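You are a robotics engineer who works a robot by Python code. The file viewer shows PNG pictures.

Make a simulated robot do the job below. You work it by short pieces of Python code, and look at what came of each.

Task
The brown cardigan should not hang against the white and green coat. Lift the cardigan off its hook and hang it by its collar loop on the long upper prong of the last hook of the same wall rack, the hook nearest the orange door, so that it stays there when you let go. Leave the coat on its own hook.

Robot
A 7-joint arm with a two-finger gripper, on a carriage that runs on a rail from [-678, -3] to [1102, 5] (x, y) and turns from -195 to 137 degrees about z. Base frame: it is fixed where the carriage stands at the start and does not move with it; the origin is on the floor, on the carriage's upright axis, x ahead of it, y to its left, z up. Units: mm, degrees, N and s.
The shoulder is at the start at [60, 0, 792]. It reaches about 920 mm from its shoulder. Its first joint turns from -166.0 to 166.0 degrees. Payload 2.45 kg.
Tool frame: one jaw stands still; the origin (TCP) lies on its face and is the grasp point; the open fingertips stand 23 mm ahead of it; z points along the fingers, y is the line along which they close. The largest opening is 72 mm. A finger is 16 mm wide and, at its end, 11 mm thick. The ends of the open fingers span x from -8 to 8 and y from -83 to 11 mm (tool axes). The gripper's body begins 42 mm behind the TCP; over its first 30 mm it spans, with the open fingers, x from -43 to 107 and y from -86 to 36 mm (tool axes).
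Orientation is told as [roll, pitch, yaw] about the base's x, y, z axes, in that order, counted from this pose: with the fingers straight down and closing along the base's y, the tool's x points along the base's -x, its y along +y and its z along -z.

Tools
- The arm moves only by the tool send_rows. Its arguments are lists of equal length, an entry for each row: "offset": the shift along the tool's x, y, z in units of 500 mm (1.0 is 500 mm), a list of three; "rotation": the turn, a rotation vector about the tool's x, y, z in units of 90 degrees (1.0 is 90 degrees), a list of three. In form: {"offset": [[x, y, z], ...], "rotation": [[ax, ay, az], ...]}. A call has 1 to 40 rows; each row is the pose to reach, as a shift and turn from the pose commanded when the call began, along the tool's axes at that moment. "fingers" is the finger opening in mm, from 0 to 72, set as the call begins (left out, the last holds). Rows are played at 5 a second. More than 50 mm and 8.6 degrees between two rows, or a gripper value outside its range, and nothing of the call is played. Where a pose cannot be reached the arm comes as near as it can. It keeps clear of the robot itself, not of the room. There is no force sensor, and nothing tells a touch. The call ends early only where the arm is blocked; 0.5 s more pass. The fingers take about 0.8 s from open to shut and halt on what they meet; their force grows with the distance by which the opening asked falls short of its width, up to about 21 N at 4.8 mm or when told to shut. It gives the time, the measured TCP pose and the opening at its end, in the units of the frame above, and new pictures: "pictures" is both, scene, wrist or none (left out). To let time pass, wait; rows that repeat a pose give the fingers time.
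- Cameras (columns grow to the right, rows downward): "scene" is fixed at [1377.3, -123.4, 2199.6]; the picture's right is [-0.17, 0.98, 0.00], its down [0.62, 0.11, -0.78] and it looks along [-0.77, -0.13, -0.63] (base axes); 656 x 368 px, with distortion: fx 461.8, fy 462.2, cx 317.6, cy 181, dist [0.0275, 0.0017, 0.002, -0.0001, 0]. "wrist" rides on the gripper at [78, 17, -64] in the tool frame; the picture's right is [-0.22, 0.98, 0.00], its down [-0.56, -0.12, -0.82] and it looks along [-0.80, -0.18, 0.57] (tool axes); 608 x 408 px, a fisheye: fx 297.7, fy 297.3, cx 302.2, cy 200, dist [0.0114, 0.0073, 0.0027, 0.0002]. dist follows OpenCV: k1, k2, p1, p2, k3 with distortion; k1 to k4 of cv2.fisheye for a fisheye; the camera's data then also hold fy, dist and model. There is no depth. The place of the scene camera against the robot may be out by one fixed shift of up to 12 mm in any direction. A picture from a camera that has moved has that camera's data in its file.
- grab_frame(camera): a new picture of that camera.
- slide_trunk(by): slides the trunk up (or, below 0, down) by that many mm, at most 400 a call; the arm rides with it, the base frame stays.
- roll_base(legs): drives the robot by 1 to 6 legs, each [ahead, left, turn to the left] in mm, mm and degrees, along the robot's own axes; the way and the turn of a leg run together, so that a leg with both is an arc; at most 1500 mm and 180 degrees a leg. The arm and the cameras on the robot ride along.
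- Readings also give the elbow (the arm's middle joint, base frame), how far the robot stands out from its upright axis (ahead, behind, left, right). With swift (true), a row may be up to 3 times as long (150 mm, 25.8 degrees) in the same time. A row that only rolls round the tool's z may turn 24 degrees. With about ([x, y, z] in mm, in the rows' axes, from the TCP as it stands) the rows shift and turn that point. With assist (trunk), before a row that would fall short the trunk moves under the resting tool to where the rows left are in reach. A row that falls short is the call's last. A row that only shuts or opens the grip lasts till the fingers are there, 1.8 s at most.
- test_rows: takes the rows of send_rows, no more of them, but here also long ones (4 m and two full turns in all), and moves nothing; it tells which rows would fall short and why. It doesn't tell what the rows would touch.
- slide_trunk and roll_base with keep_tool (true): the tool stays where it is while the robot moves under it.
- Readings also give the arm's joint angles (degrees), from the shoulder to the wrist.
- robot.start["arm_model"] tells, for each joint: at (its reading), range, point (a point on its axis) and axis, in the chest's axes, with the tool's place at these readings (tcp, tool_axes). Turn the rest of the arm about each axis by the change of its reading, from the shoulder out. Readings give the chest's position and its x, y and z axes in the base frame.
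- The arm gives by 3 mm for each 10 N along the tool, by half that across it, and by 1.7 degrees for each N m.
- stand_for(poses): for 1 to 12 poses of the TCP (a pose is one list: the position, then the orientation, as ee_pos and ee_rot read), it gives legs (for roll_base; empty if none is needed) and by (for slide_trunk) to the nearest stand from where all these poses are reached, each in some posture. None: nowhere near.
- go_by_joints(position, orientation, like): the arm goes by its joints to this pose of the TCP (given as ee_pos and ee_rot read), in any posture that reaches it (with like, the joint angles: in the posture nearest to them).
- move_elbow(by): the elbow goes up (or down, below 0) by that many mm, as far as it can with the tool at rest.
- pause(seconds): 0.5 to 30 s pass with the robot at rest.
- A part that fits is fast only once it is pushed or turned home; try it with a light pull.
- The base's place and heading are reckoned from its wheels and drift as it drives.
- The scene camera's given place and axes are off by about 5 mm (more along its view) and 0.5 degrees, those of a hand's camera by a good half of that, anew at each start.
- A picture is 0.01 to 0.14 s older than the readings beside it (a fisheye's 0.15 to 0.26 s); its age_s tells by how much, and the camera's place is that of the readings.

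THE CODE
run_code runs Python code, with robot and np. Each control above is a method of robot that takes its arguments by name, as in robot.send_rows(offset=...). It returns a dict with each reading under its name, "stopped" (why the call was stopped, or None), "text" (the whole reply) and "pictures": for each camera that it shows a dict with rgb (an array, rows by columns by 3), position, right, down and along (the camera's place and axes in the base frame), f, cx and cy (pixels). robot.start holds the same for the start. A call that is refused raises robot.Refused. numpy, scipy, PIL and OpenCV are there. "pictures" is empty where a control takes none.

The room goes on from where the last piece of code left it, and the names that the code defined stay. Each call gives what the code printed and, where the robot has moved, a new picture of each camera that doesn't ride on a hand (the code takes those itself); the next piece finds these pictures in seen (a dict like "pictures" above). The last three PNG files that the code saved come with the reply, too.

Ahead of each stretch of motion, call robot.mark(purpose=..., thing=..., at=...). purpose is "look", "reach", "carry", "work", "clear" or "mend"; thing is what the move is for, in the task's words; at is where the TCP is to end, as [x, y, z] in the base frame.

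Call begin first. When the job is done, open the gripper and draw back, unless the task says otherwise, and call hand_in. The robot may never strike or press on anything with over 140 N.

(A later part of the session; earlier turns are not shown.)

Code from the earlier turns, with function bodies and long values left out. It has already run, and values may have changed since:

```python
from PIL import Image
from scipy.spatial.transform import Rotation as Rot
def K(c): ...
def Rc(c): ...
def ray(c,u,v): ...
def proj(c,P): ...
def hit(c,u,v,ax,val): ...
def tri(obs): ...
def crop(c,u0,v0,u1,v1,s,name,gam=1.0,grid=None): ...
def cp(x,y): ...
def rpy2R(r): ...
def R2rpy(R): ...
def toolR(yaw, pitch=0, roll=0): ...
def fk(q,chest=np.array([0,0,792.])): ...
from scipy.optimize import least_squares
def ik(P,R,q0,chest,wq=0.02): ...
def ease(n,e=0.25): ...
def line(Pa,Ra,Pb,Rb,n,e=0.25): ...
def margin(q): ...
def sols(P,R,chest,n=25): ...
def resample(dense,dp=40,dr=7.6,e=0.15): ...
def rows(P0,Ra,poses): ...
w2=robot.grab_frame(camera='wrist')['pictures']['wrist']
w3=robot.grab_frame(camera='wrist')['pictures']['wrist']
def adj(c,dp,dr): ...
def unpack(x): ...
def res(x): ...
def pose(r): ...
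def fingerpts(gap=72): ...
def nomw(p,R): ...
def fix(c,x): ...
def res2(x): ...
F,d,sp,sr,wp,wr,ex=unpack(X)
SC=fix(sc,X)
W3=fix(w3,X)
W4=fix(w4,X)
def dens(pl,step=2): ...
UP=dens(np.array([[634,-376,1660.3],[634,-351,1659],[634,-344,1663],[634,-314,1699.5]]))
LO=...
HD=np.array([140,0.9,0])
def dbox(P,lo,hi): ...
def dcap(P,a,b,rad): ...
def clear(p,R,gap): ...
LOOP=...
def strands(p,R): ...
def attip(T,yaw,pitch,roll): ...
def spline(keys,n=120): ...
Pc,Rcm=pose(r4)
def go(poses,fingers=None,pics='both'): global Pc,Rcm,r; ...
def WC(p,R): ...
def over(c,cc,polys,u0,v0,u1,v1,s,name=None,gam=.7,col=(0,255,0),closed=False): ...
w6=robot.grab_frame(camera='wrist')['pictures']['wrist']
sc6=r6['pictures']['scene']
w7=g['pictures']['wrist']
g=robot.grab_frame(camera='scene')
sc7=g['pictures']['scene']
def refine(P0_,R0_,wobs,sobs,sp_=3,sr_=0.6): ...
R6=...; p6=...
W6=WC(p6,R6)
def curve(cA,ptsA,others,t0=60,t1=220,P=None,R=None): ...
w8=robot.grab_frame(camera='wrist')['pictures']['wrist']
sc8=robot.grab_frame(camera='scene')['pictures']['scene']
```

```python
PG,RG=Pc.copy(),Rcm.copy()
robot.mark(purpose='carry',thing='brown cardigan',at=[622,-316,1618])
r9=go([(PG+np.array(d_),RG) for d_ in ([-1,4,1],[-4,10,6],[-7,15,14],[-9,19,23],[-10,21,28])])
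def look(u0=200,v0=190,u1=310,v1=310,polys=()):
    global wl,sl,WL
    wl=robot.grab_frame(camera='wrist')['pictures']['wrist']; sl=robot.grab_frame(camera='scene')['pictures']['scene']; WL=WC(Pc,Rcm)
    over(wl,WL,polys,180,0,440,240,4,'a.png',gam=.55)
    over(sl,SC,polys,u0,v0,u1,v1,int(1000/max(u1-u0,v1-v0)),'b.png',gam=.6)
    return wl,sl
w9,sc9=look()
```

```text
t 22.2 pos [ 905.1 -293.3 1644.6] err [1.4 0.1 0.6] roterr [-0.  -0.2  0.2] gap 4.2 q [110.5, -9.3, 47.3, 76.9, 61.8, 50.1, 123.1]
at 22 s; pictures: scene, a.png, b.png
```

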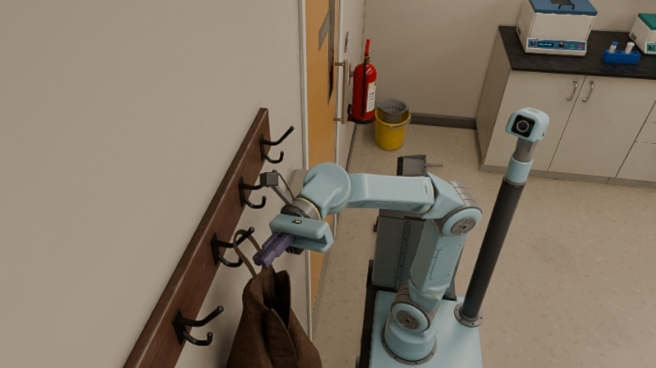

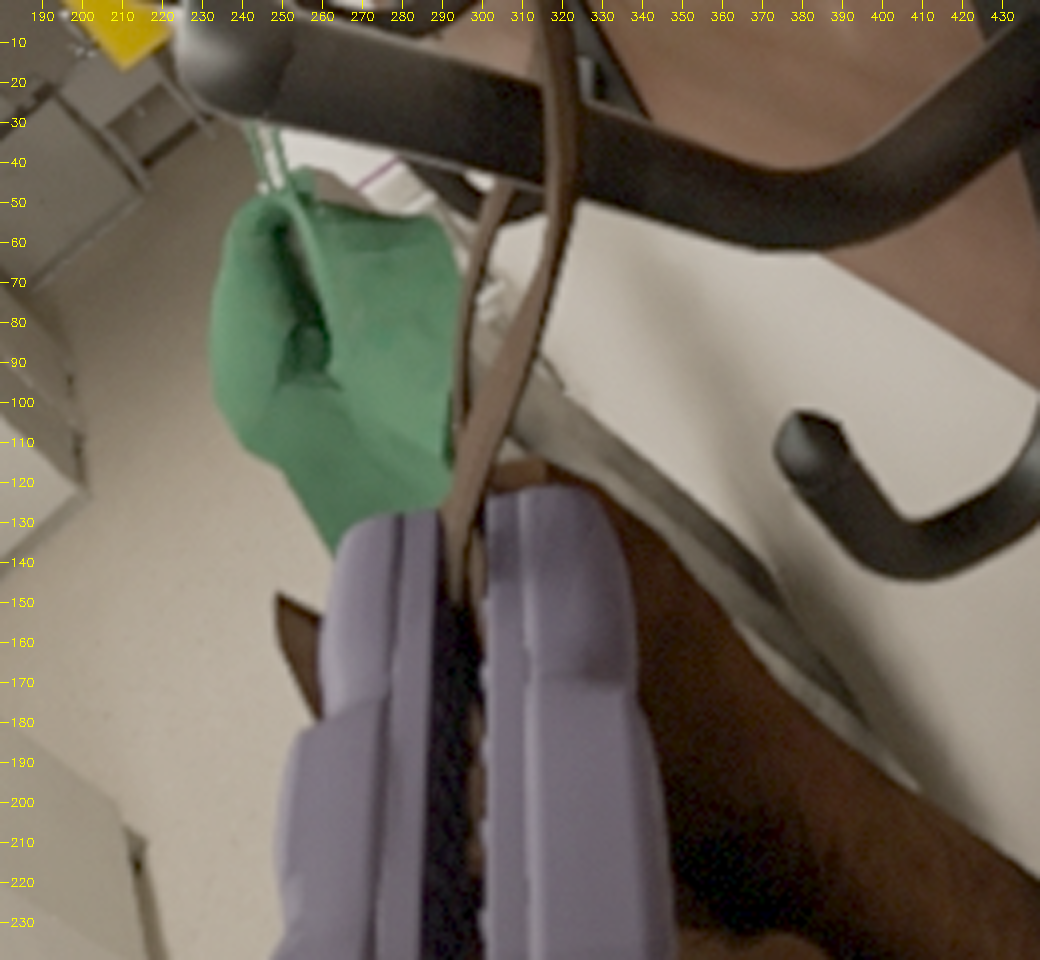

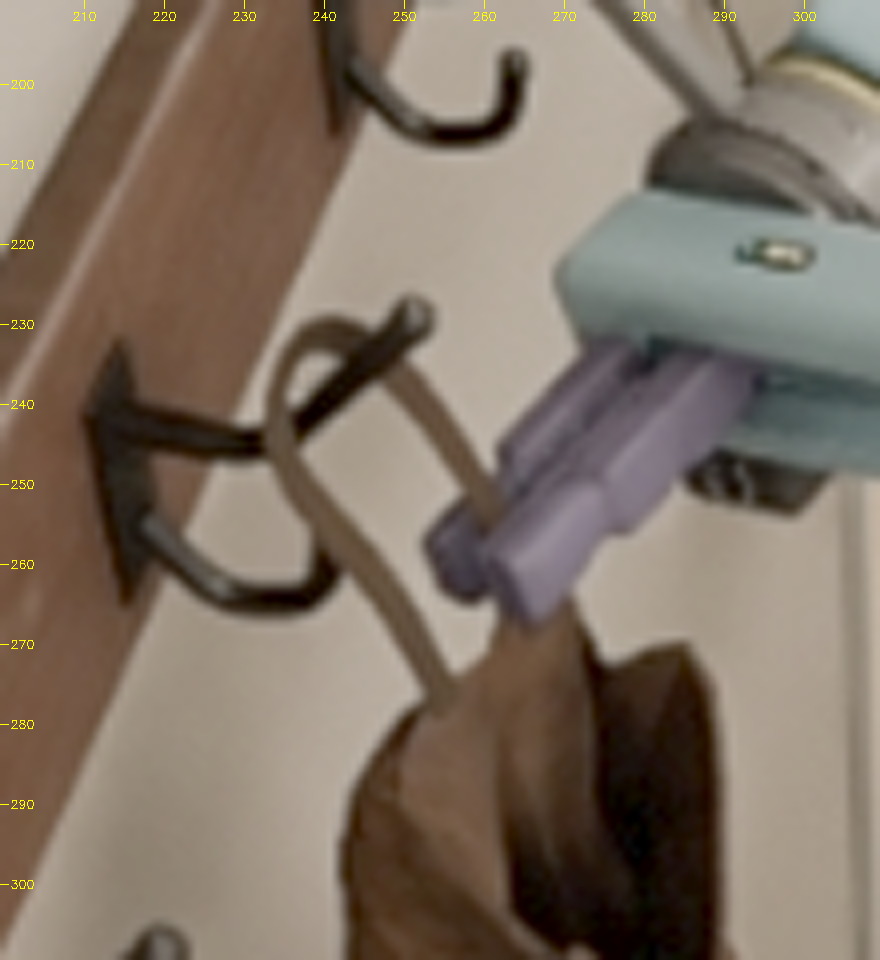

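```python
p9,R9=refine(Pc,Rcm,[(F[1]+2*HD,382,112),(F[0]+2*HD,238,14)],[([0,5.5,22],256,259),([0,-10,22],264.5,262.5)])
W9=WC(p9,R9)
print('near');n9=curve(W9,[(317,3),(320,20),(320,45),(316,70),(308,92),(300,112),(295,130)],[(SC,[(238,231),(241,230.7),(244,232),(250,238),(255,244),(259,250),(262,256)])],P=p9,R=R9)
print('far');f9=curve(W9,[(305,48),(300,60),(296,80),(294,100),(295,112)],[(SC,[(236,234),(234.3,239),(234.7,245),(238,252),(244,260),(250,268),(255,278)])],P=p9,R=R9)
for xx in (910,915,920,925,930):
    P=hit(SC,239,231,0,xx);print(P,R9.T@(P-p9),proj(W9,P))
```

```text
refine [-2.  -1.6 -2.3  0.2 -0.1  0.5] [-0.6 -0.5  1.   0.1 -0.1  1.4 -1.5 -0.6]
near
    (317, 3) [ 909.5 -331.8 1689.7] 0.04 [55.2 15.4 20.9]
    (320, 20) [ 906.3 -329.1 1685.8] 0.06 [51.1 15.3 16.9]
    (320, 45) [ 905.  -324.9 1679.7] 0.1 [44.2 13.9 14.2]
    (316, 70) [ 905.2 -319.9 1673.5] 0.12 [36.9 11.2 12.5]
    (308, 92) [ 907.4 -314.2 1667.6] 0.07 [29.4  7.2 12.4]
    (300, 112) [ 910.3 -308.3 1661.4] 0.09 [21.5  2.8 12.9]
    (295, 130) [ 913.4 -303.  1654.5] 0.07 [13.1 -1.  13.8]
far
    (305, 48) [ 937.  -325.5 1668.3] 0.02 [30.   6.5 44. ]
    (300, 60) [ 939.3 -321.3 1664.2] 0.08 [24.6  3.2 44.7]
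    (296, 80) [ 941.7 -315.3 1656.4] 0.06 [15.3 -0.7 44.6]
    (294, 100) [ 943.9 -309.4 1647.6] 0.11 [ 4.9 -4.1 44.5]
    (295, 112) [ 945.4 -306.3 1641.1] 0.06 [-2.2 -5.3 44.8]
[ 910.  -333.  1689.5] [55.3 16.3 21.8] [[320.    1.3]]
[ 915.  -330.8 1694.9] [59.3 11.  25.6] [[299.1 -10.8]]
[ 920.  -328.6 1700.4] [63.3  5.6 29.4] [[279.  -21.6]]
[ 925.  -326.4 1705.8] [67.3  0.2 33.2] [[260.  -31.2]]
[ 930.  -324.2 1711.2] [71.3 -5.1 37. ] [[242.  -39.8]]
at 22 s; pictures: none, as the robot has not moved
```

```python
CL=np.array([33,7.5,28.5]); bias=p9-Pc; bias=np.array([-2.5,-1.7,-1.])
tip3=F[0]+2*HD; tip1=F[0].copy(); dprong=np.array([0,0.635,0.772])
RT=toolR(13,0,17)
c0=Pc+bias+Rcm@CL; print('centre now',c0)
K_=[(list(c0),22,0,17),(list(tip3+[0.5,-4,-8]),22,0,17),(list(tip3+[0,13,10]),22,0,17),(list(tip3+[-8,40,16]),22,0,17),(list(tip3+[-60,56,16]),20.5,0,17),
    (list(tip1+[70,56,16]),15,0,17),(list(tip1+[12,42,16]),13,0,17),(list(tip1+[0,26,14]),13,0,17)]
def atc(a): 
    R=toolR(*a[3:]); return np.array(a[:3])-R@CL-bias,R
dn=[atc(a) for a in spline(K_,400)]
# speed: slow at the prong, quicker along the rack
P_=np.array([p for p,_ in dn]); sarc=np.r_[0,np.cumsum(np.linalg.norm(np.diff(P_,axis=0),axis=1))]; L=sarc[-1]
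v=np.minimum(np.minimum(8+sarc*0.17,4+(L-sarc)*0.3),28); tt=np.r_[0,np.cumsum(np.diff(sarc)/v[1:])]; n=int(np.ceil(tt[-1]))
path=[dn[min(np.searchsorted(tt,t_),len(dn)-1)] for t_ in np.linspace(0,tt[-1],n+1)[1:]]
path[-1]=dn[-1]
for p,R in path: print(p,clear(p+bias,R,5))
t=robot.test_rows(**rows(Pc,Rcm,path)); print(t['text'])
if 'every row is in reach' in t['text'] and min(min(clear(p+bias,R,5).values()) for p,R in path)>8:
    r10=go(path)
    w10,sc10=look(240,80,350,200)
```

```text
centre now [ 921.3 -321.4 1672.4]
[ 899.3 -291.9 1652.5] {'fix': 21, 'mov': 31, 'palm': 52, 'cam': 21, 'wrist': 35, 'board': 47}
[ 896.4 -288.8 1661.2] {'fix': 20, 'mov': 27, 'palm': 48, 'cam': 23, 'wrist': 32, 'board': 50}
[ 896.  -282.2 1671.9] {'fix': 18, 'mov': 25, 'palm': 48, 'cam': 32, 'wrist': 32, 'board': 57}
[ 895.7 -270.9 1681. ] {'fix': 21, 'mov': 31, 'palm': 54, 'cam': 44, 'wrist': 40, 'board': 68}
[ 892.5 -254.3 1685.6] {'fix': 34, 'mov': 46, 'palm': 65, 'cam': 55, 'wrist': 54, 'board': 85}
[ 881.1 -239.  1687. ] {'fix': 51, 'mov': 63, 'palm': 73, 'cam': 62, 'wrist': 66, 'board': 100}
[ 858.3 -231.2 1687. ] {'fix': 69, 'mov': 78, 'palm': 71, 'cam': 63, 'wrist': 73, 'board': 107}
[ 830.9 -228.6 1687. ] {'fix': 80, 'mov': 95, 'palm': 66, 'cam': 68, 'wrist': 80, 'board': 108}
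[ 803. -229. 1687.] {'fix': 70, 'mov': 85, 'palm': 68, 'cam': 79, 'wrist': 84, 'board': 107}
[ 775.5 -229.5 1687. ] {'fix': 61, 'mov': 76, 'palm': 80, 'cam': 79, 'wrist': 78, 'board': 105}
[ 746.9 -230.2 1687. ] {'fix': 60, 'mov': 73, 'palm': 78, 'cam': 66, 'wrist': 69, 'board': 102}
[ 719.3 -231.1 1687. ] {'fix': 69, 'mov': 80, 'palm': 68, 'cam': 59, 'wrist': 66, 'board': 100}
[ 691.  -232.1 1687. ] {'fix': 75, 'mov': 90, 'palm': 59, 'cam': 61, 'wrist': 70, 'board': 98}
[ 665.1 -234.3 1687. ] {'fix': 66, 'mov': 81, 'palm': 59, 'cam': 70, 'wrist': 79, 'board': 94}
[ 646.  -238.5 1687. ] {'fix': 58, 'mov': 73, 'palm': 63, 'cam': 78, 'wrist': 87, 'board': 89}
[ 631.5 -243.6 1687. ] {'fix': 50, 'mov': 64, 'palm': 68, 'cam': 86, 'wrist': 93, 'board': 83}
[ 622.4 -248.2 1687. ] {'fix': 44, 'mov': 58, 'palm': 72, 'cam': 91, 'wrist': 97, 'board': 78}
[ 616.7 -254.8 1686.2] {'fix': 37, 'mov': 51, 'palm': 73, 'cam': 93, 'wrist': 98, 'board': 72}
[ 613.7 -259.8 1685.5] {'fix': 33, 'mov': 46, 'palm': 73, 'cam': 94, 'wrist': 97, 'board': 67}
[ 611.9 -263.2 1685. ] {'fix': 30, 'mov': 43, 'palm': 73, 'cam': 95, 'wrist': 97, 'board': 63}
every row is in reach
t 26.5 pos [ 613.8 -263.5 1683.9] err [ 1.9 -0.3 -1.1] roterr [-0.1  0.1  0.2] gap 3.3 q [97.0, -8.8, -14.8, 71.7, 49.7, 122.2, 92.1]
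at 27 s; pictures: scene, a.png, b.png
```

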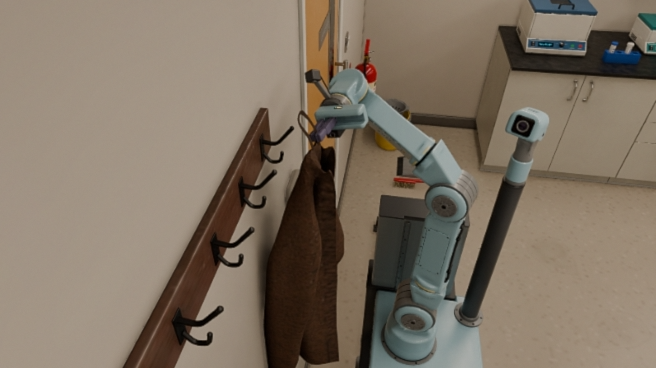

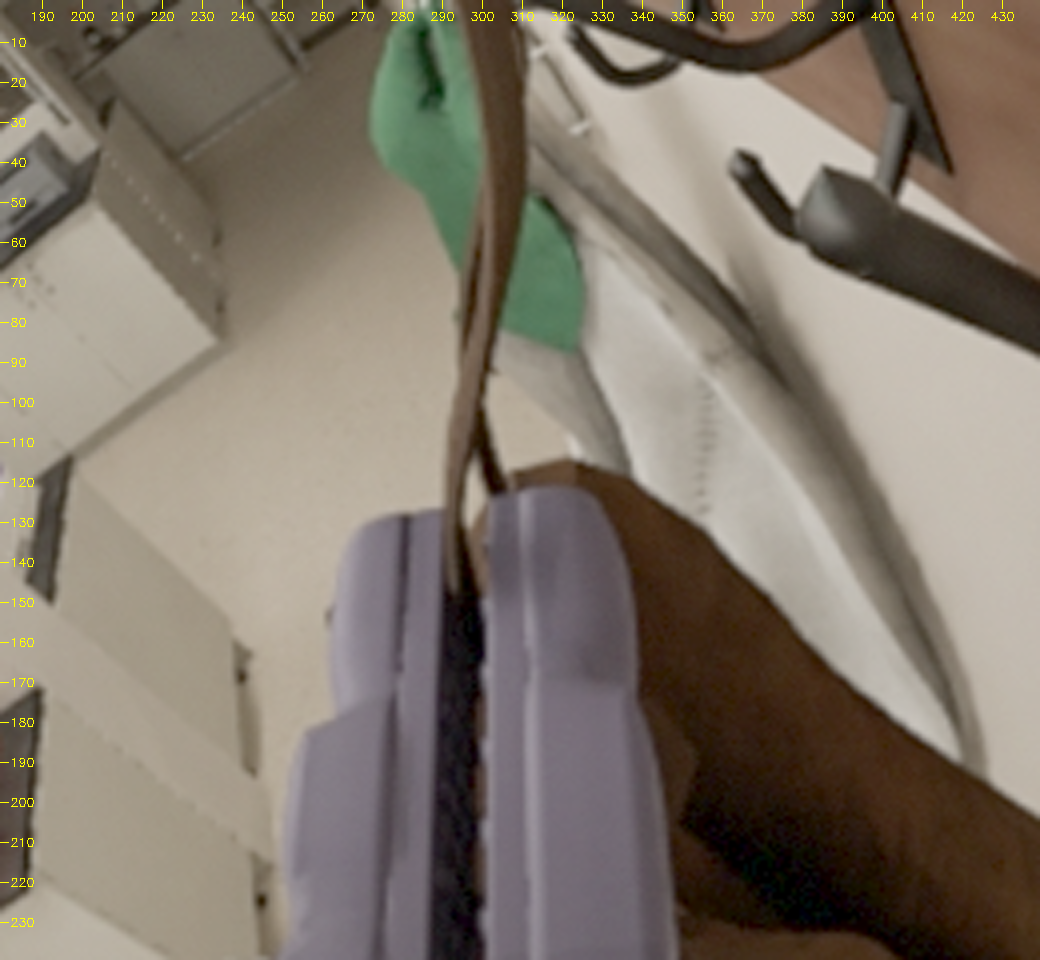

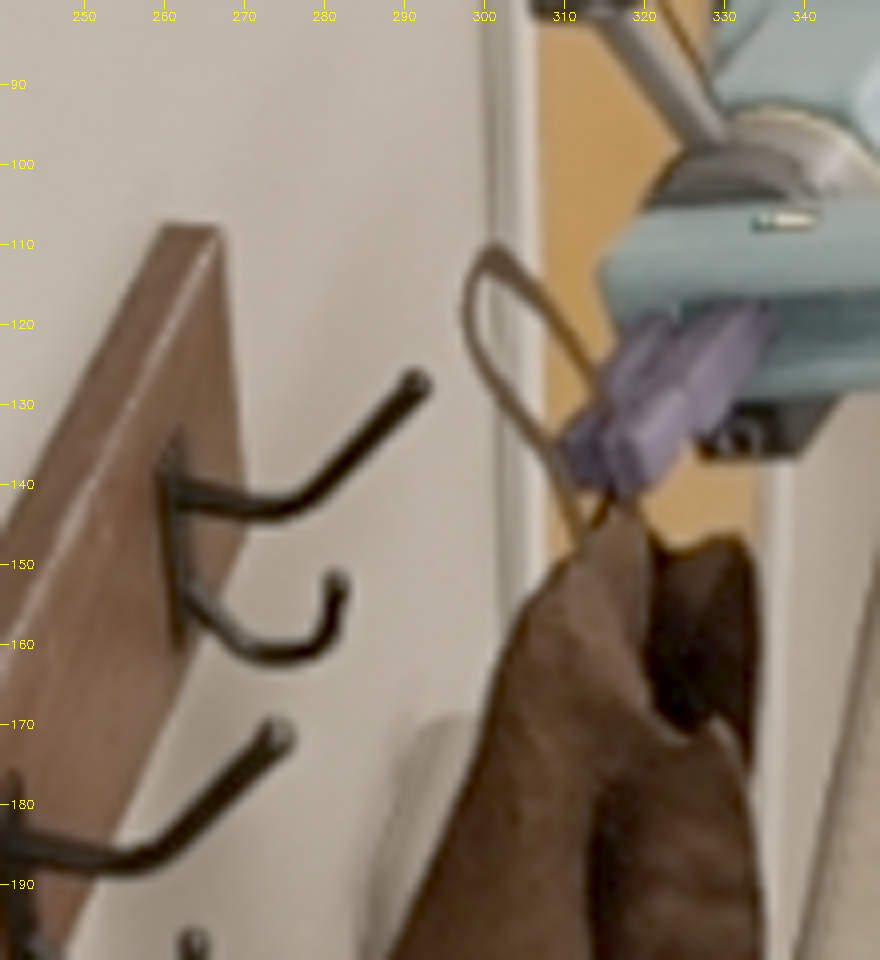

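```python
w10=robot.grab_frame(camera='wrist')['pictures']['wrist']; sc10=robot.grab_frame(camera='scene')['pictures']['scene']
p10,R10=refine(Pc,Rcm,[(F[0],390,55),(F[1]+HD,364.5,41),(F[5]+HD,417.5,42.5)],[([0,5.5,22],312,136.5),([0,-9,22],318,137.5)])
W10=WC(p10,R10)
print('near');n10=curve(W10,[(303,3),(305,20),(306,45),(303,70),(298,92),(294.5,112),(292.5,130)],[(SC,[(301,111.5),(303.5,113),(307,117),(310.5,122),(314,127.5),(317,133)])],P=p10,R=R10)
print('far');f10=curve(W10,[(303,20),(301,45),(297,70),(297,90),(300,108),(304,120)],[(SC,[(300.5,111.5),(298.7,115),(298.3,120),(300,125.5),(304,131),(308.5,137),(312.5,146)])],P=p10,R=R10)
print('tip in tool',R10.T@(tip1-p10))
over(w10,W10,[UP,LO],240,0,460,160,5,'a.png',gam=.55)
over(sc10,SC,[n10,f10,UP],275,100,335,160,15,'b.png',gam=.6);
```

```text
refine [ 0.4 -0.2 -1.1 -0.3 -0.2 -0.1] [-0.2 -0.   0.3 -0.   0.   0.2 -0.2  0.7  0.4 -0.8]
near
    (303, 3) [ 626.7 -294.8 1734. ] 0.05 [56.  11.4 21. ]
    (305, 20) [ 623.3 -292.4 1730.1] 0.05 [51.8 11.1 17.2]
    (306, 45) [ 620.7 -288.7 1724.1] 0.06 [45.2 10.  13.8]
    (303, 70) [ 620.3 -283.9 1717.8] 0.07 [37.8  7.4 12.3]
    (298, 92) [ 622.2 -278.6 1711. ] 0.03 [29.7  4.  13. ]
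    (294.5, 112) [ 623.9 -273.5 1704.1] 0.04 [21.5  0.9 13.5]
    (292.5, 130) [ 625.9 -268.5 1696.7] 0.05 [12.9 -2.  14.3]
far
    (303, 20) [ 650.8 -293.2 1721.5] 0.03 [42.1  8.3 44.1]
    (301, 45) [ 652.4 -287.4 1712.3] 0.07 [31.5  5.2 44.3]
    (297, 70) [ 654.  -280.2 1702.8] 0.03 [20.3  1.  44.3]
    (297, 90) [ 653.6 -275.3 1694.7] 0.05 [11.1 -1.2 42.9]
    (300, 108) [ 654.1 -271.6 1685.5] 0.04 [ 1.2 -2.1 42.6]
    (304, 120) [ 652.5 -270.  1679.7] 0.08 [-4.7 -1.5 40.7]
tip in tool [27.8 37.7 31.9]
at 27 s; pictures: a.png, b.png
```

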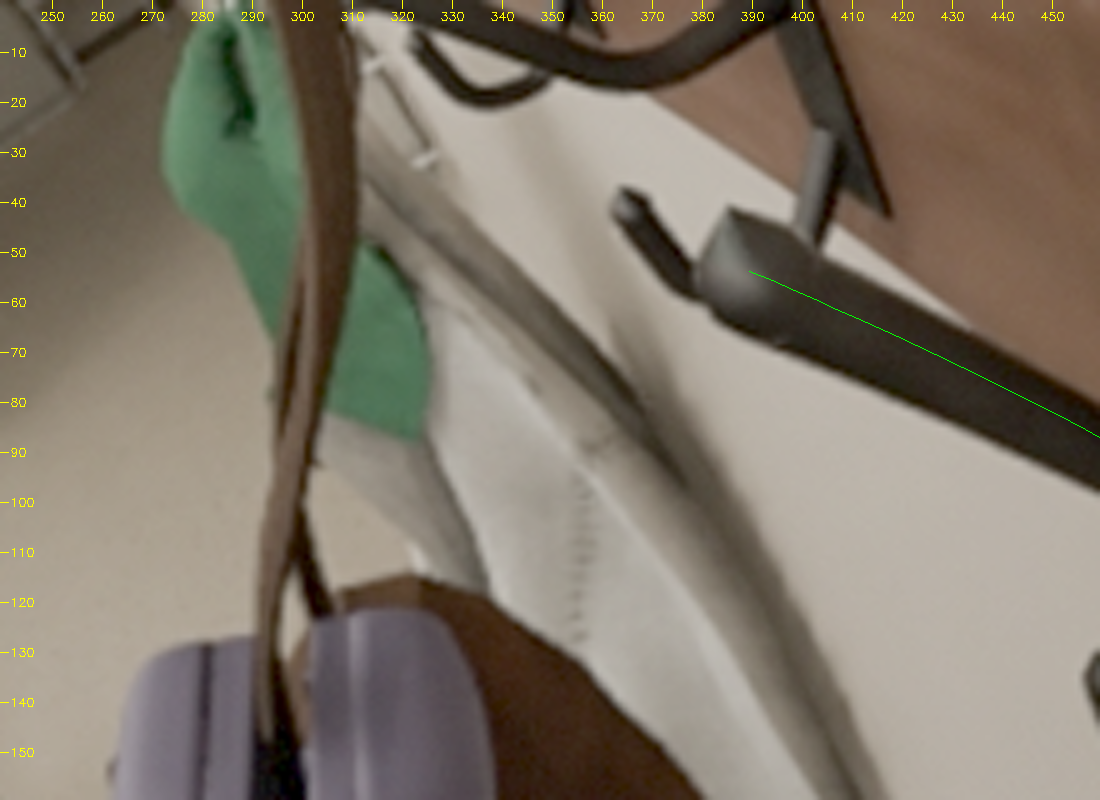

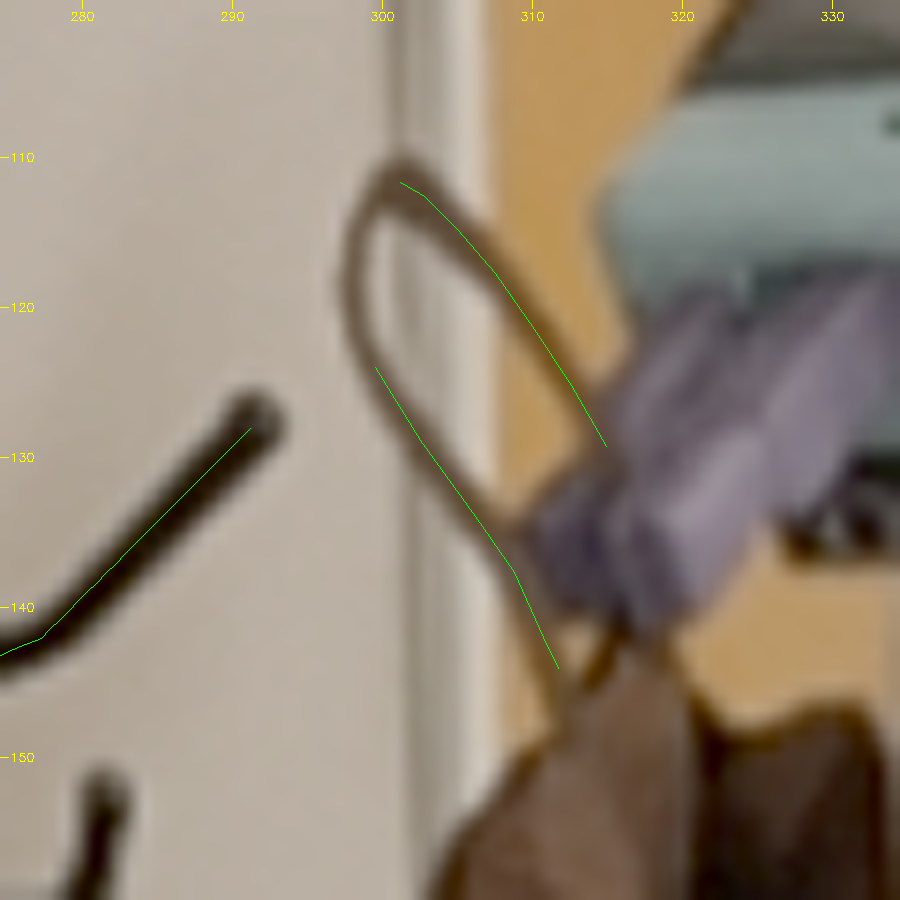

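```python
PT=Pc.copy()
robot.mark(purpose='carry',thing='brown cardigan',at=(PT+[0,-47,-59]).round().tolist())
path=[(PT+np.array(d_,float),RT) for d_ in ([-1,-6,-2],[-2.5,-15,-5.5],[-3,-24,-10.5],[-3,-32,-17.5],[-2.5,-38,-26],[-2,-42.5,-36],[-1,-45.5,-46],[-.5,-47,-54],[0,-47,-59])]
print([clear(p,R,5)['fix'] for p,R in path],clear(*path[-1],5))
r11=go(path)
w11,sc11=look(245,105,325,185)
```

```text
[26, 21, 17, 15, 16, 14, 8, 6, 7] {'fix': 7, 'mov': 20, 'palm': 65, 'cam': 75, 'wrist': 85, 'board': 18}
t 28.8 pos [ 612.  -309.2 1626.1] err [0.1 1.  0.1] roterr [-0.1  0.6 -0.1] gap 2.8 q [94.6, -7.1, -15.1, 81.8, 50.1, 118.8, 81.8]
at 29 s; pictures: scene, a.png, b.png
```

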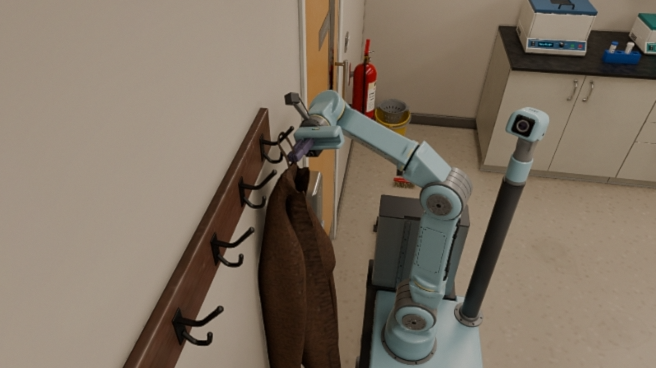

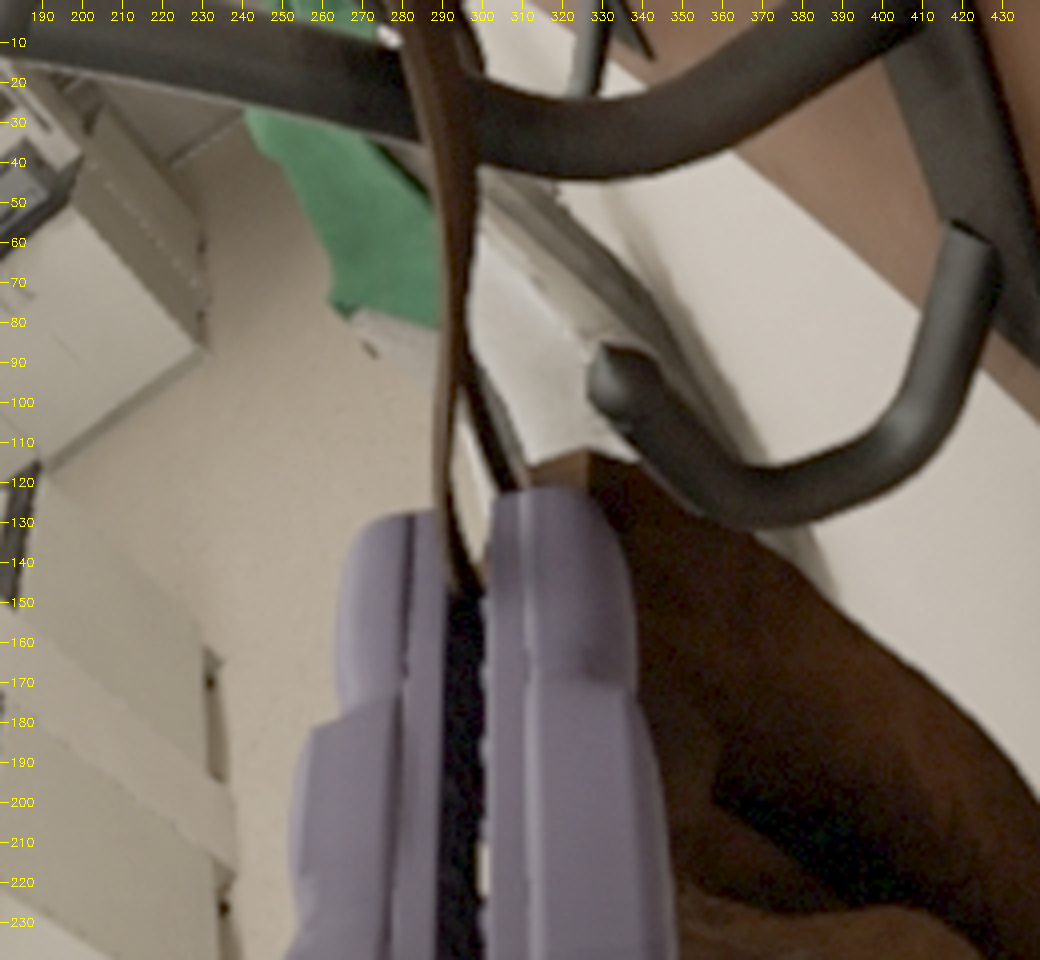

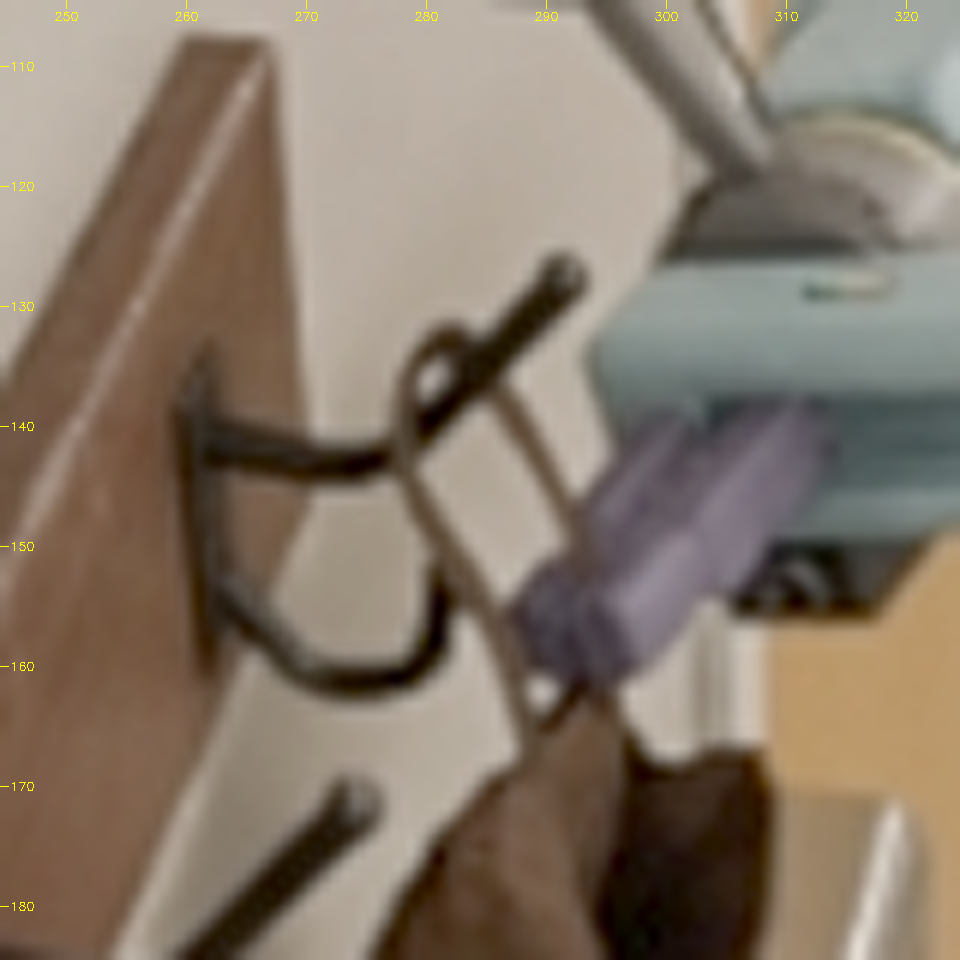

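```python
PS=Pc+[0,-2,-6]
go([(Pc+[0,-1,-3],RT),(PS,RT)],pics='none')
robot.mark(purpose='clear',thing='brown cardigan',at=[530,-225,1685])
go([(PS,RT)],fingers=28,pics='none')
w12,sc12=look(245,105,325,185)
```

```text
t 29.6 pos [ 611.8 -309.4 1623.2] err [-0.1  2.8  3.2] roterr [ 0.2  0.9 -0.3] gap 2.8 q [94.4, -7.1, -15.2, 82.5, 50.4, 118.9, 81.0]
t 30.2 pos [ 613.3 -309.8 1624.1] err [1.4 2.4 4.1] roterr [ 0.1  0.3 -0.6] gap 27.9 q [94.3, -7.0, -15.2, 82.2, 49.7, 119.3, 80.6]
at 30 s; pictures: scene, a.png, b.png
```

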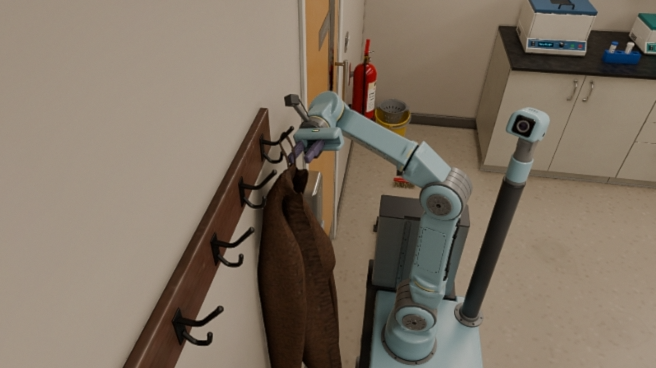

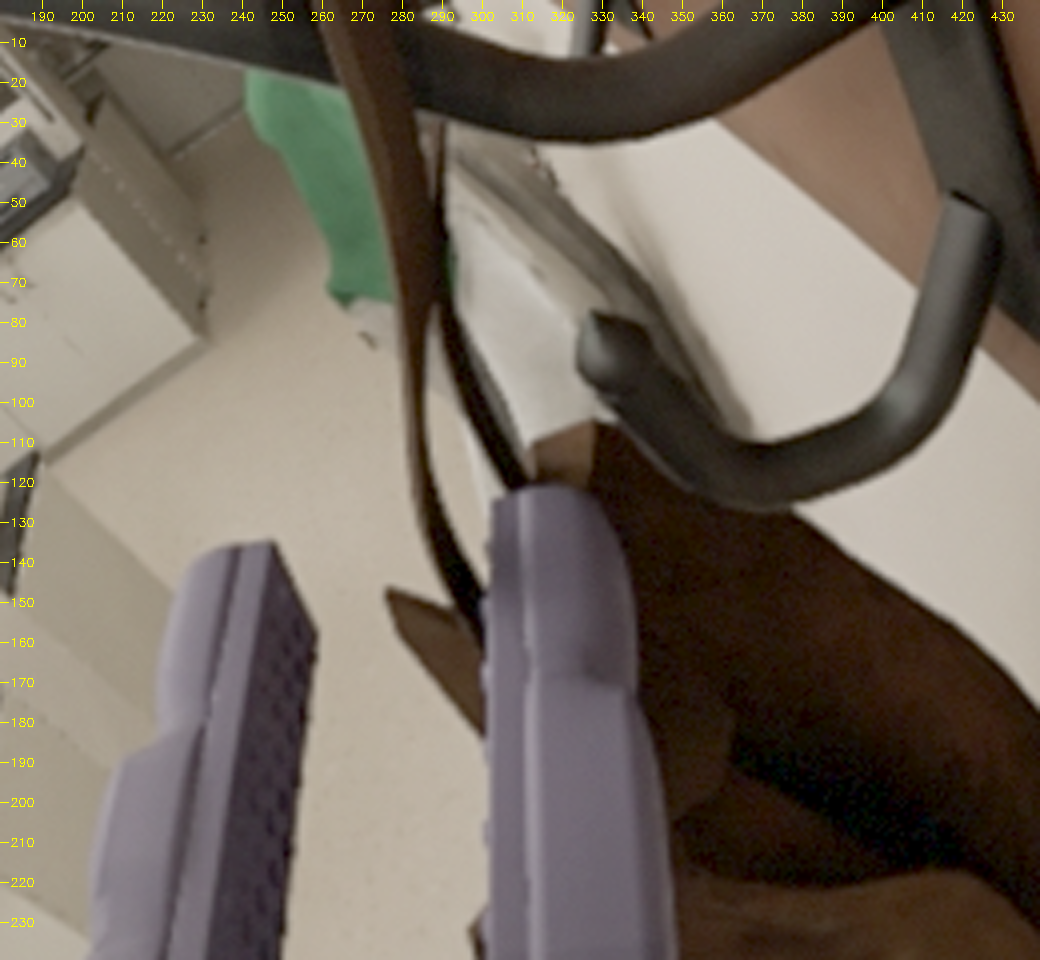

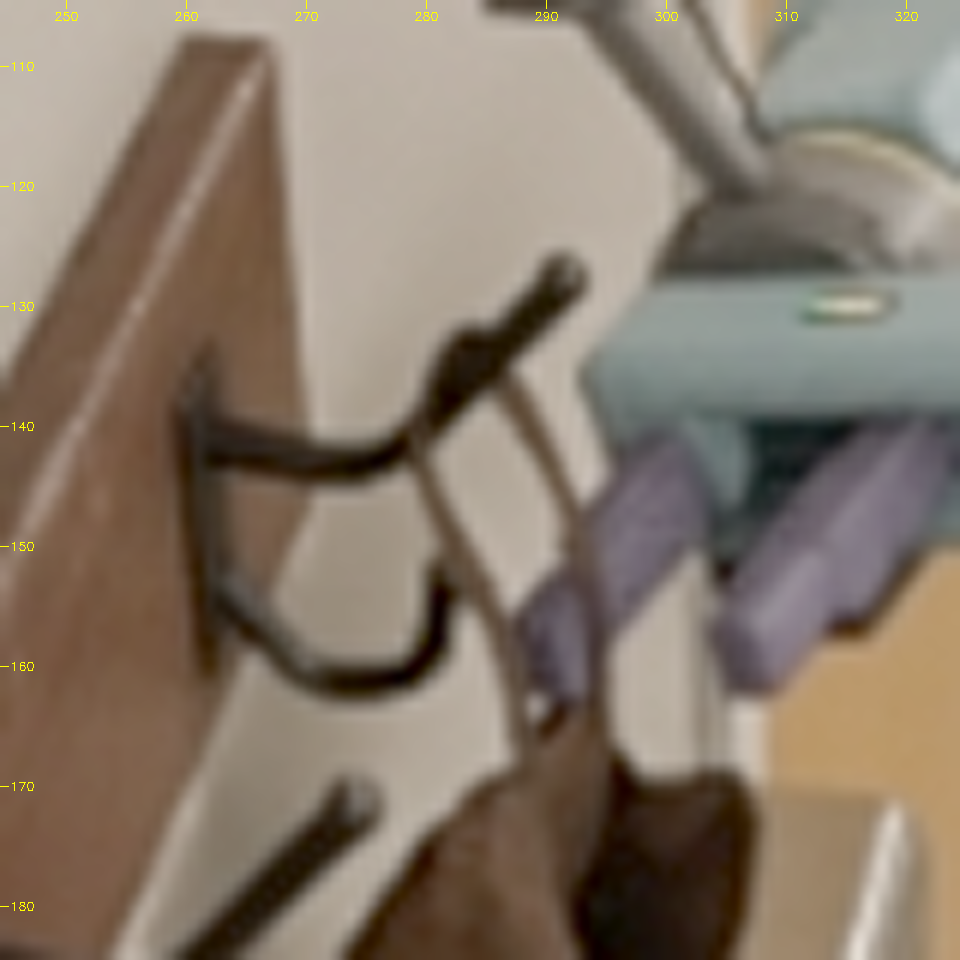

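```python
ks=[(list(PS),13,0,17),(list(PS+[-14,0,2]),13,0,17),(list(PS+[-36,5,5]),14,0,16),(list(PS+[-62,35,25]),22,0,10),([530,-215,1690],35,0,0)]
dn=[(np.array(a[:3]),toolR(*a[3:])) for a in spline(ks,300)]
P_=np.array([p for p,_ in dn]); sarc=np.r_[0,np.cumsum(np.linalg.norm(np.diff(P_,axis=0),axis=1))]; L=sarc[-1]
v=np.minimum(np.minimum(4+sarc*0.35,8+(L-sarc)*0.5),26); tt=np.r_[0,np.cumsum(np.diff(sarc)/v[1:])]; n=int(np.ceil(tt[-1]))
path=[dn[min(np.searchsorted(tt,t_),len(dn)-1)] for t_ in np.linspace(0,tt[-1],n+1)[1:]]; path[-1]=dn[-1]
print(n,[min(clear(p,R,28).values()) for p,R in path])
t=robot.test_rows(**rows(Pc,Rcm,path)); print(t['text'])
if 'every row is in reach' in t['text']:
    r13=go(path)
    w13=robot.grab_frame(camera='wrist')['pictures']['wrist']; sc13=robot.grab_frame(camera='scene')['pictures']['scene']
    crop(w13,0,0,608,408,2,'a.png',0.7,50); over(sc13,SC,[],245,105,325,185,12,'b.png',gam=.6)
```

```text
11 [8, 12, 16, 21, 32, 57, 82, 92, 103, 111, 116]
every row is in reach
t 32.8 pos [ 530.6 -215.  1689.9] err [ 0.6  0.  -0.1] roterr [-0.2 -0.   0.1] gap 27.9 q [107.8, -16.3, -21.3, 75.1, 46.9, 117.7, 80.6]
at 33 s; pictures: scene, a.png, b.png
```

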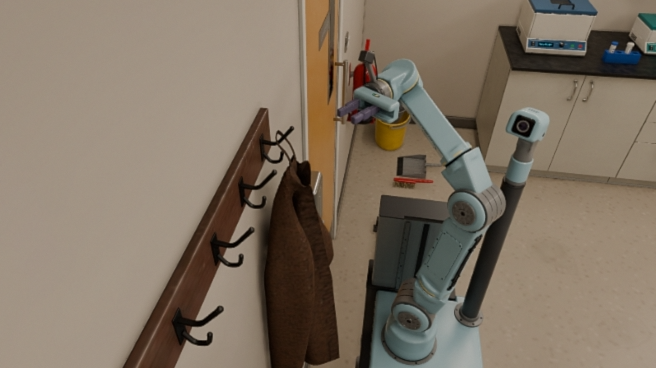

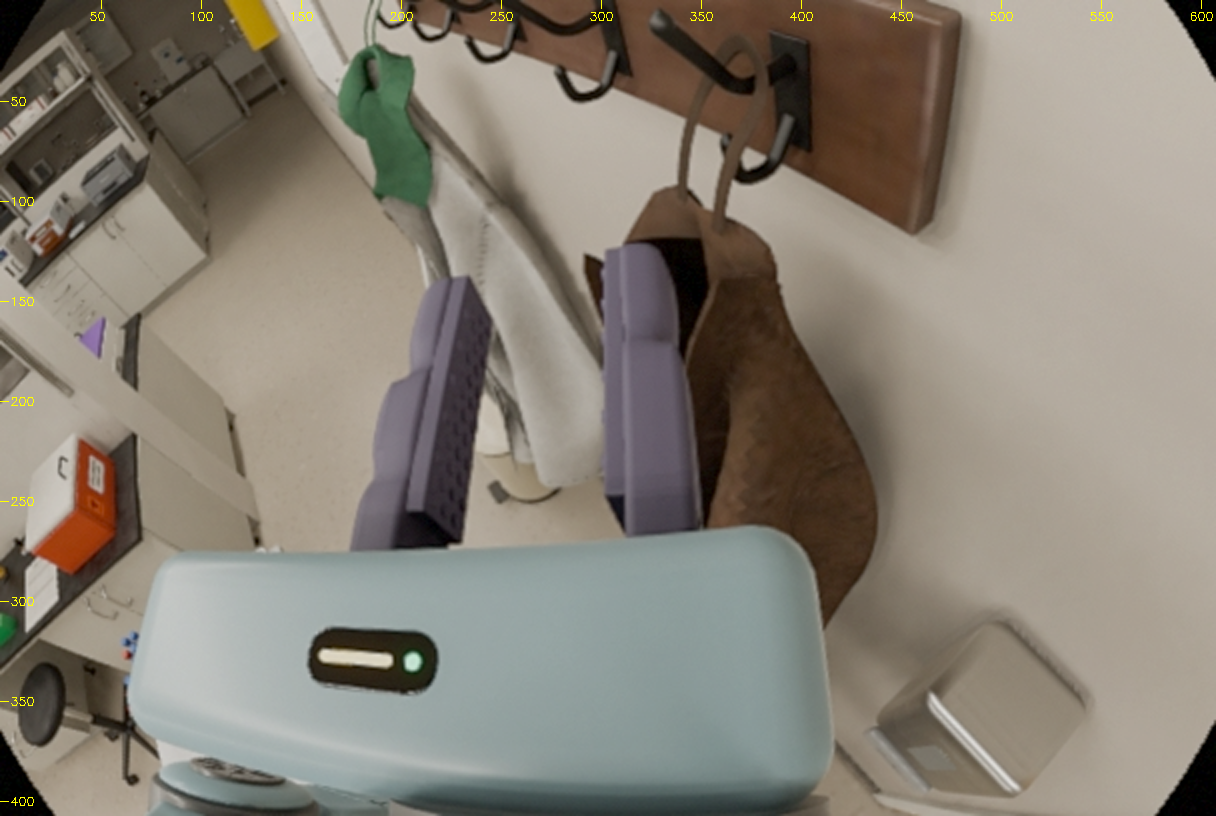

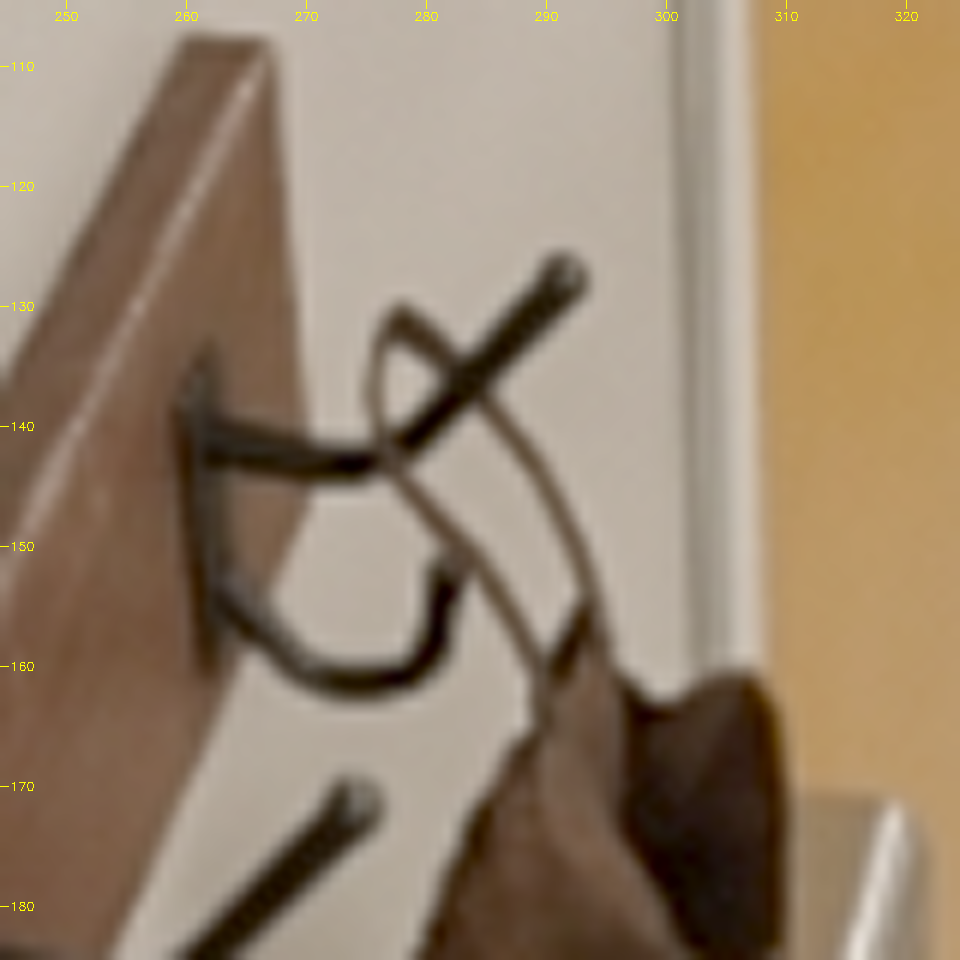

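```python
wa=robot.grab_frame(camera='wrist')['pictures']['wrist']; sa=robot.grab_frame(camera='scene')['pictures']['scene']
r14=robot.pause(seconds=2); print(r14['time'])
w14=robot.grab_frame(camera='wrist')['pictures']['wrist']; sc14=robot.grab_frame(camera='scene')['pictures']['scene']
W14=WC(Pc,Rcm)
Image.fromarray(np.hstack([over(c,W14,[],315,0,415,140,5,gam=.55) for c in (w13,wa,w14)])).save('a.png')
Image.fromarray(np.hstack([over(c,SC,[],255,115,315,180,8,gam=.6) for c in (sc13,sa,sc14)])).save('b.png')
```

```text
34.8
at 35 s; pictures: scene, a.png, b.png
```

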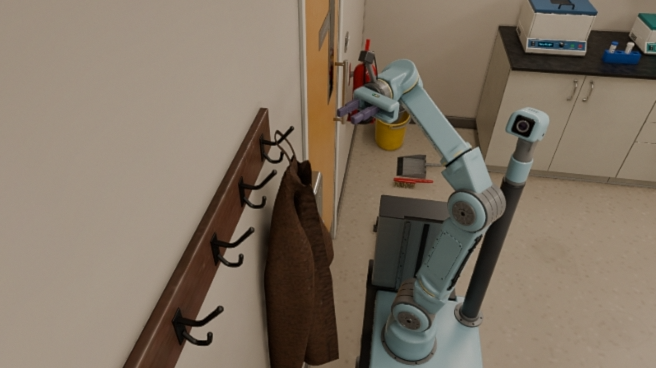

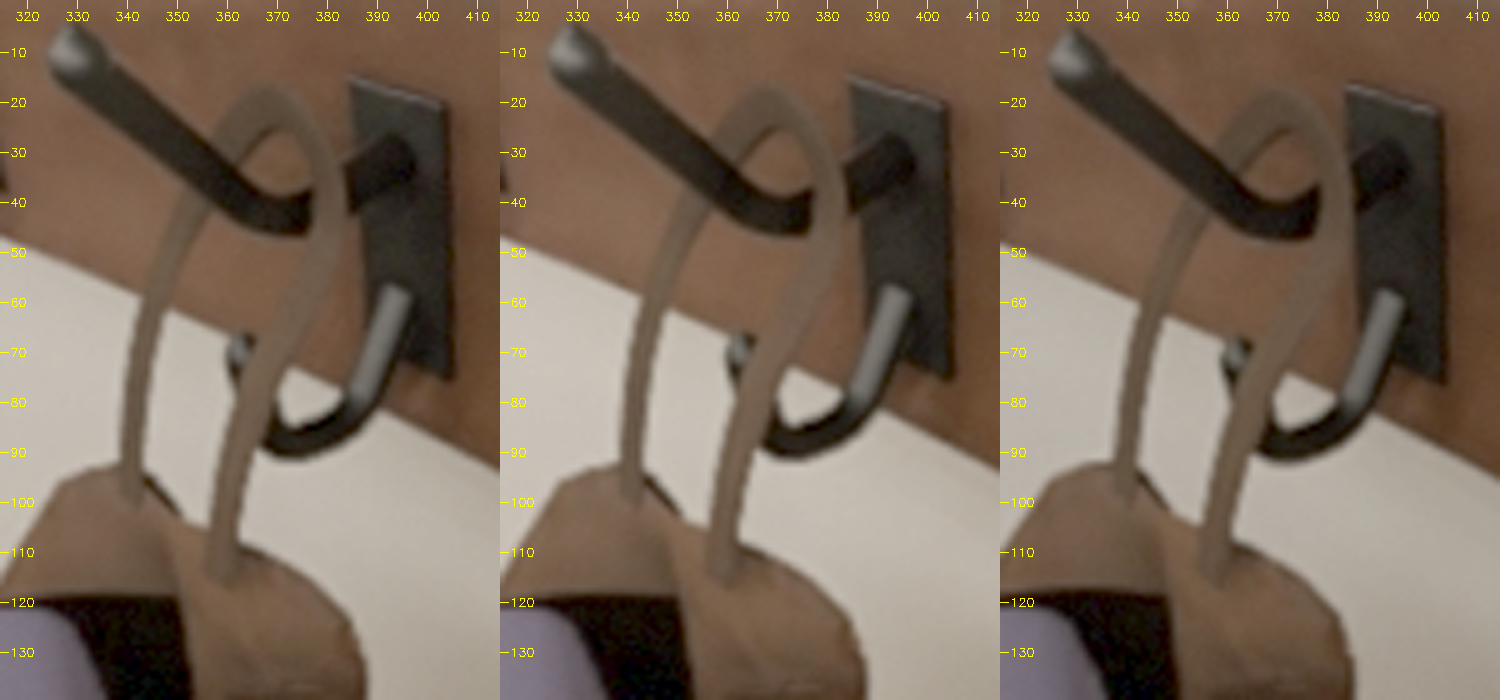

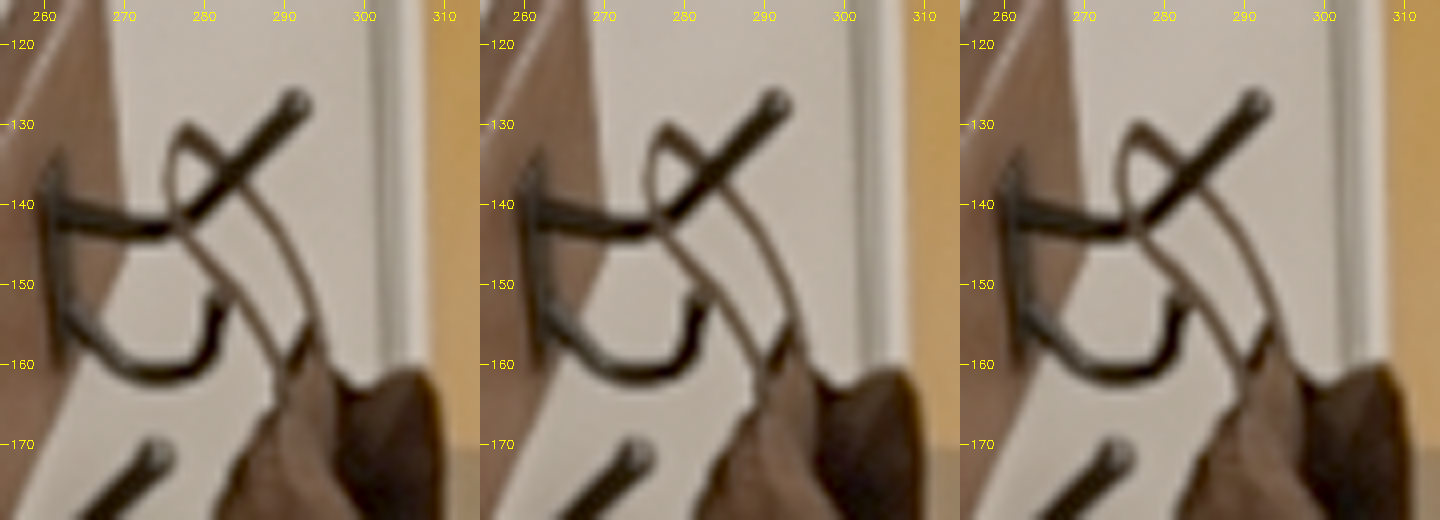

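```python
p14,R14=refine(Pc,Rcm,[(F[0],330,11.5),(F[1],362,71.5),(F[3],383.5,16.5),(F[4],402.5,21.5),(F[5],404,76.5)],[])
W14=WC(p14,R14)
print('top',tri([(W14,370,21),(SC,277,131)]))
print('foot far',tri([(W14,339.5,98),(SC,290,164)]),'foot near',tri([(W14,357.5,114),(SC,294.7,157)]))
print('near');n14=curve(W14,[(378,27),(381.5,38),(380,52),(373,66),(365,82),(360,98),(358,112)],[(SC,[(277.5,131),(280,133),(285,138.5),(289,143.5),(292,149),(294.5,157)])],150,330)
print('far');f14=curve(W14,[(361,29),(352,43),(346,56),(342,72),(340,86),(339.5,97)],[(SC,[(276,131.5),(274.8,136),(275.3,141),(278,145),(283,150),(287,156),(290,163)])],150,330)
im1=over(w14,W14,[LOOP-2*HD],315,0,415,140,6,gam=.55)
im2=over(sc14,SC,[LOOP-2*HD],255,112,315,182,12,gam=.6)
Image.fromarray(np.hstack([im1,im2])).save('a.png')
im1=over(w2,W14,[],140,0,260,200,4,gam=.7); im2=over(w3,W14,[],160,0,280,200,4,gam=.7); im3=over(w14,W14,[],150,0,270,200,4,gam=.7)
Image.fromarray(np.hstack([im2,im3])).save('b.png')
print('coat collar',tri([(W3,199,18),(W4,234,34)]),proj(W14,tri([(W3,199,18),(W4,234,34)])[0]))
```

```text
refine [-0.5 -1.3 -0.1 -0.2  0.1 -0.1] [-0.1  0.4  0.2 -0.2  0.3 -0.   0.1 -0.  -0.3 -0.2]
top (array([ 626.5, -344.7, 1683.7]), [0.7, 0.7])
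foot far (array([ 642.8, -316.5, 1616.9]), [1.5, 1.5]) foot near (array([ 615.7, -312.8, 1615.5]), [1.3, 1.3])
near
    (378, 27) [ 619.9 -345.5 1679.5] 0.03 
    (381.5, 38) [ 614.6 -342.9 1672.6] 0.07 
    (380, 52) [ 612.  -337.7 1663.3] 0.09 
    (373, 66) [ 612.7 -329.9 1653.9] 0.07 
    (365, 82) [ 614.7 -322.  1642. ] 0.11 
    (360, 98) [ 616.5 -316.6 1628.4] 0.11 
    (358, 112) [ 616.5 -312.9 1616. ] 0.69 
far
    (361, 29) [ 640.2 -346.2 1672.1] 0.09 
    (352, 43) [ 644.1 -338.  1661.1] 0.05 
    (346, 56) [ 644.3 -329.9 1651.9] 0.07 
    (342, 72) [ 644.3 -323.1 1639.1] 0.12 
    (340, 86) [ 644.3 -318.8 1626.7] 0.11 
    (339.5, 97) [ 642.4 -314.9 1617.7] 1.72 
coat collar (array([1224.3, -321.5, 1595.5]), [1.1, 1.1]) [[185.6  22.6]]
at 35 s; pictures: a.png, b.png
```

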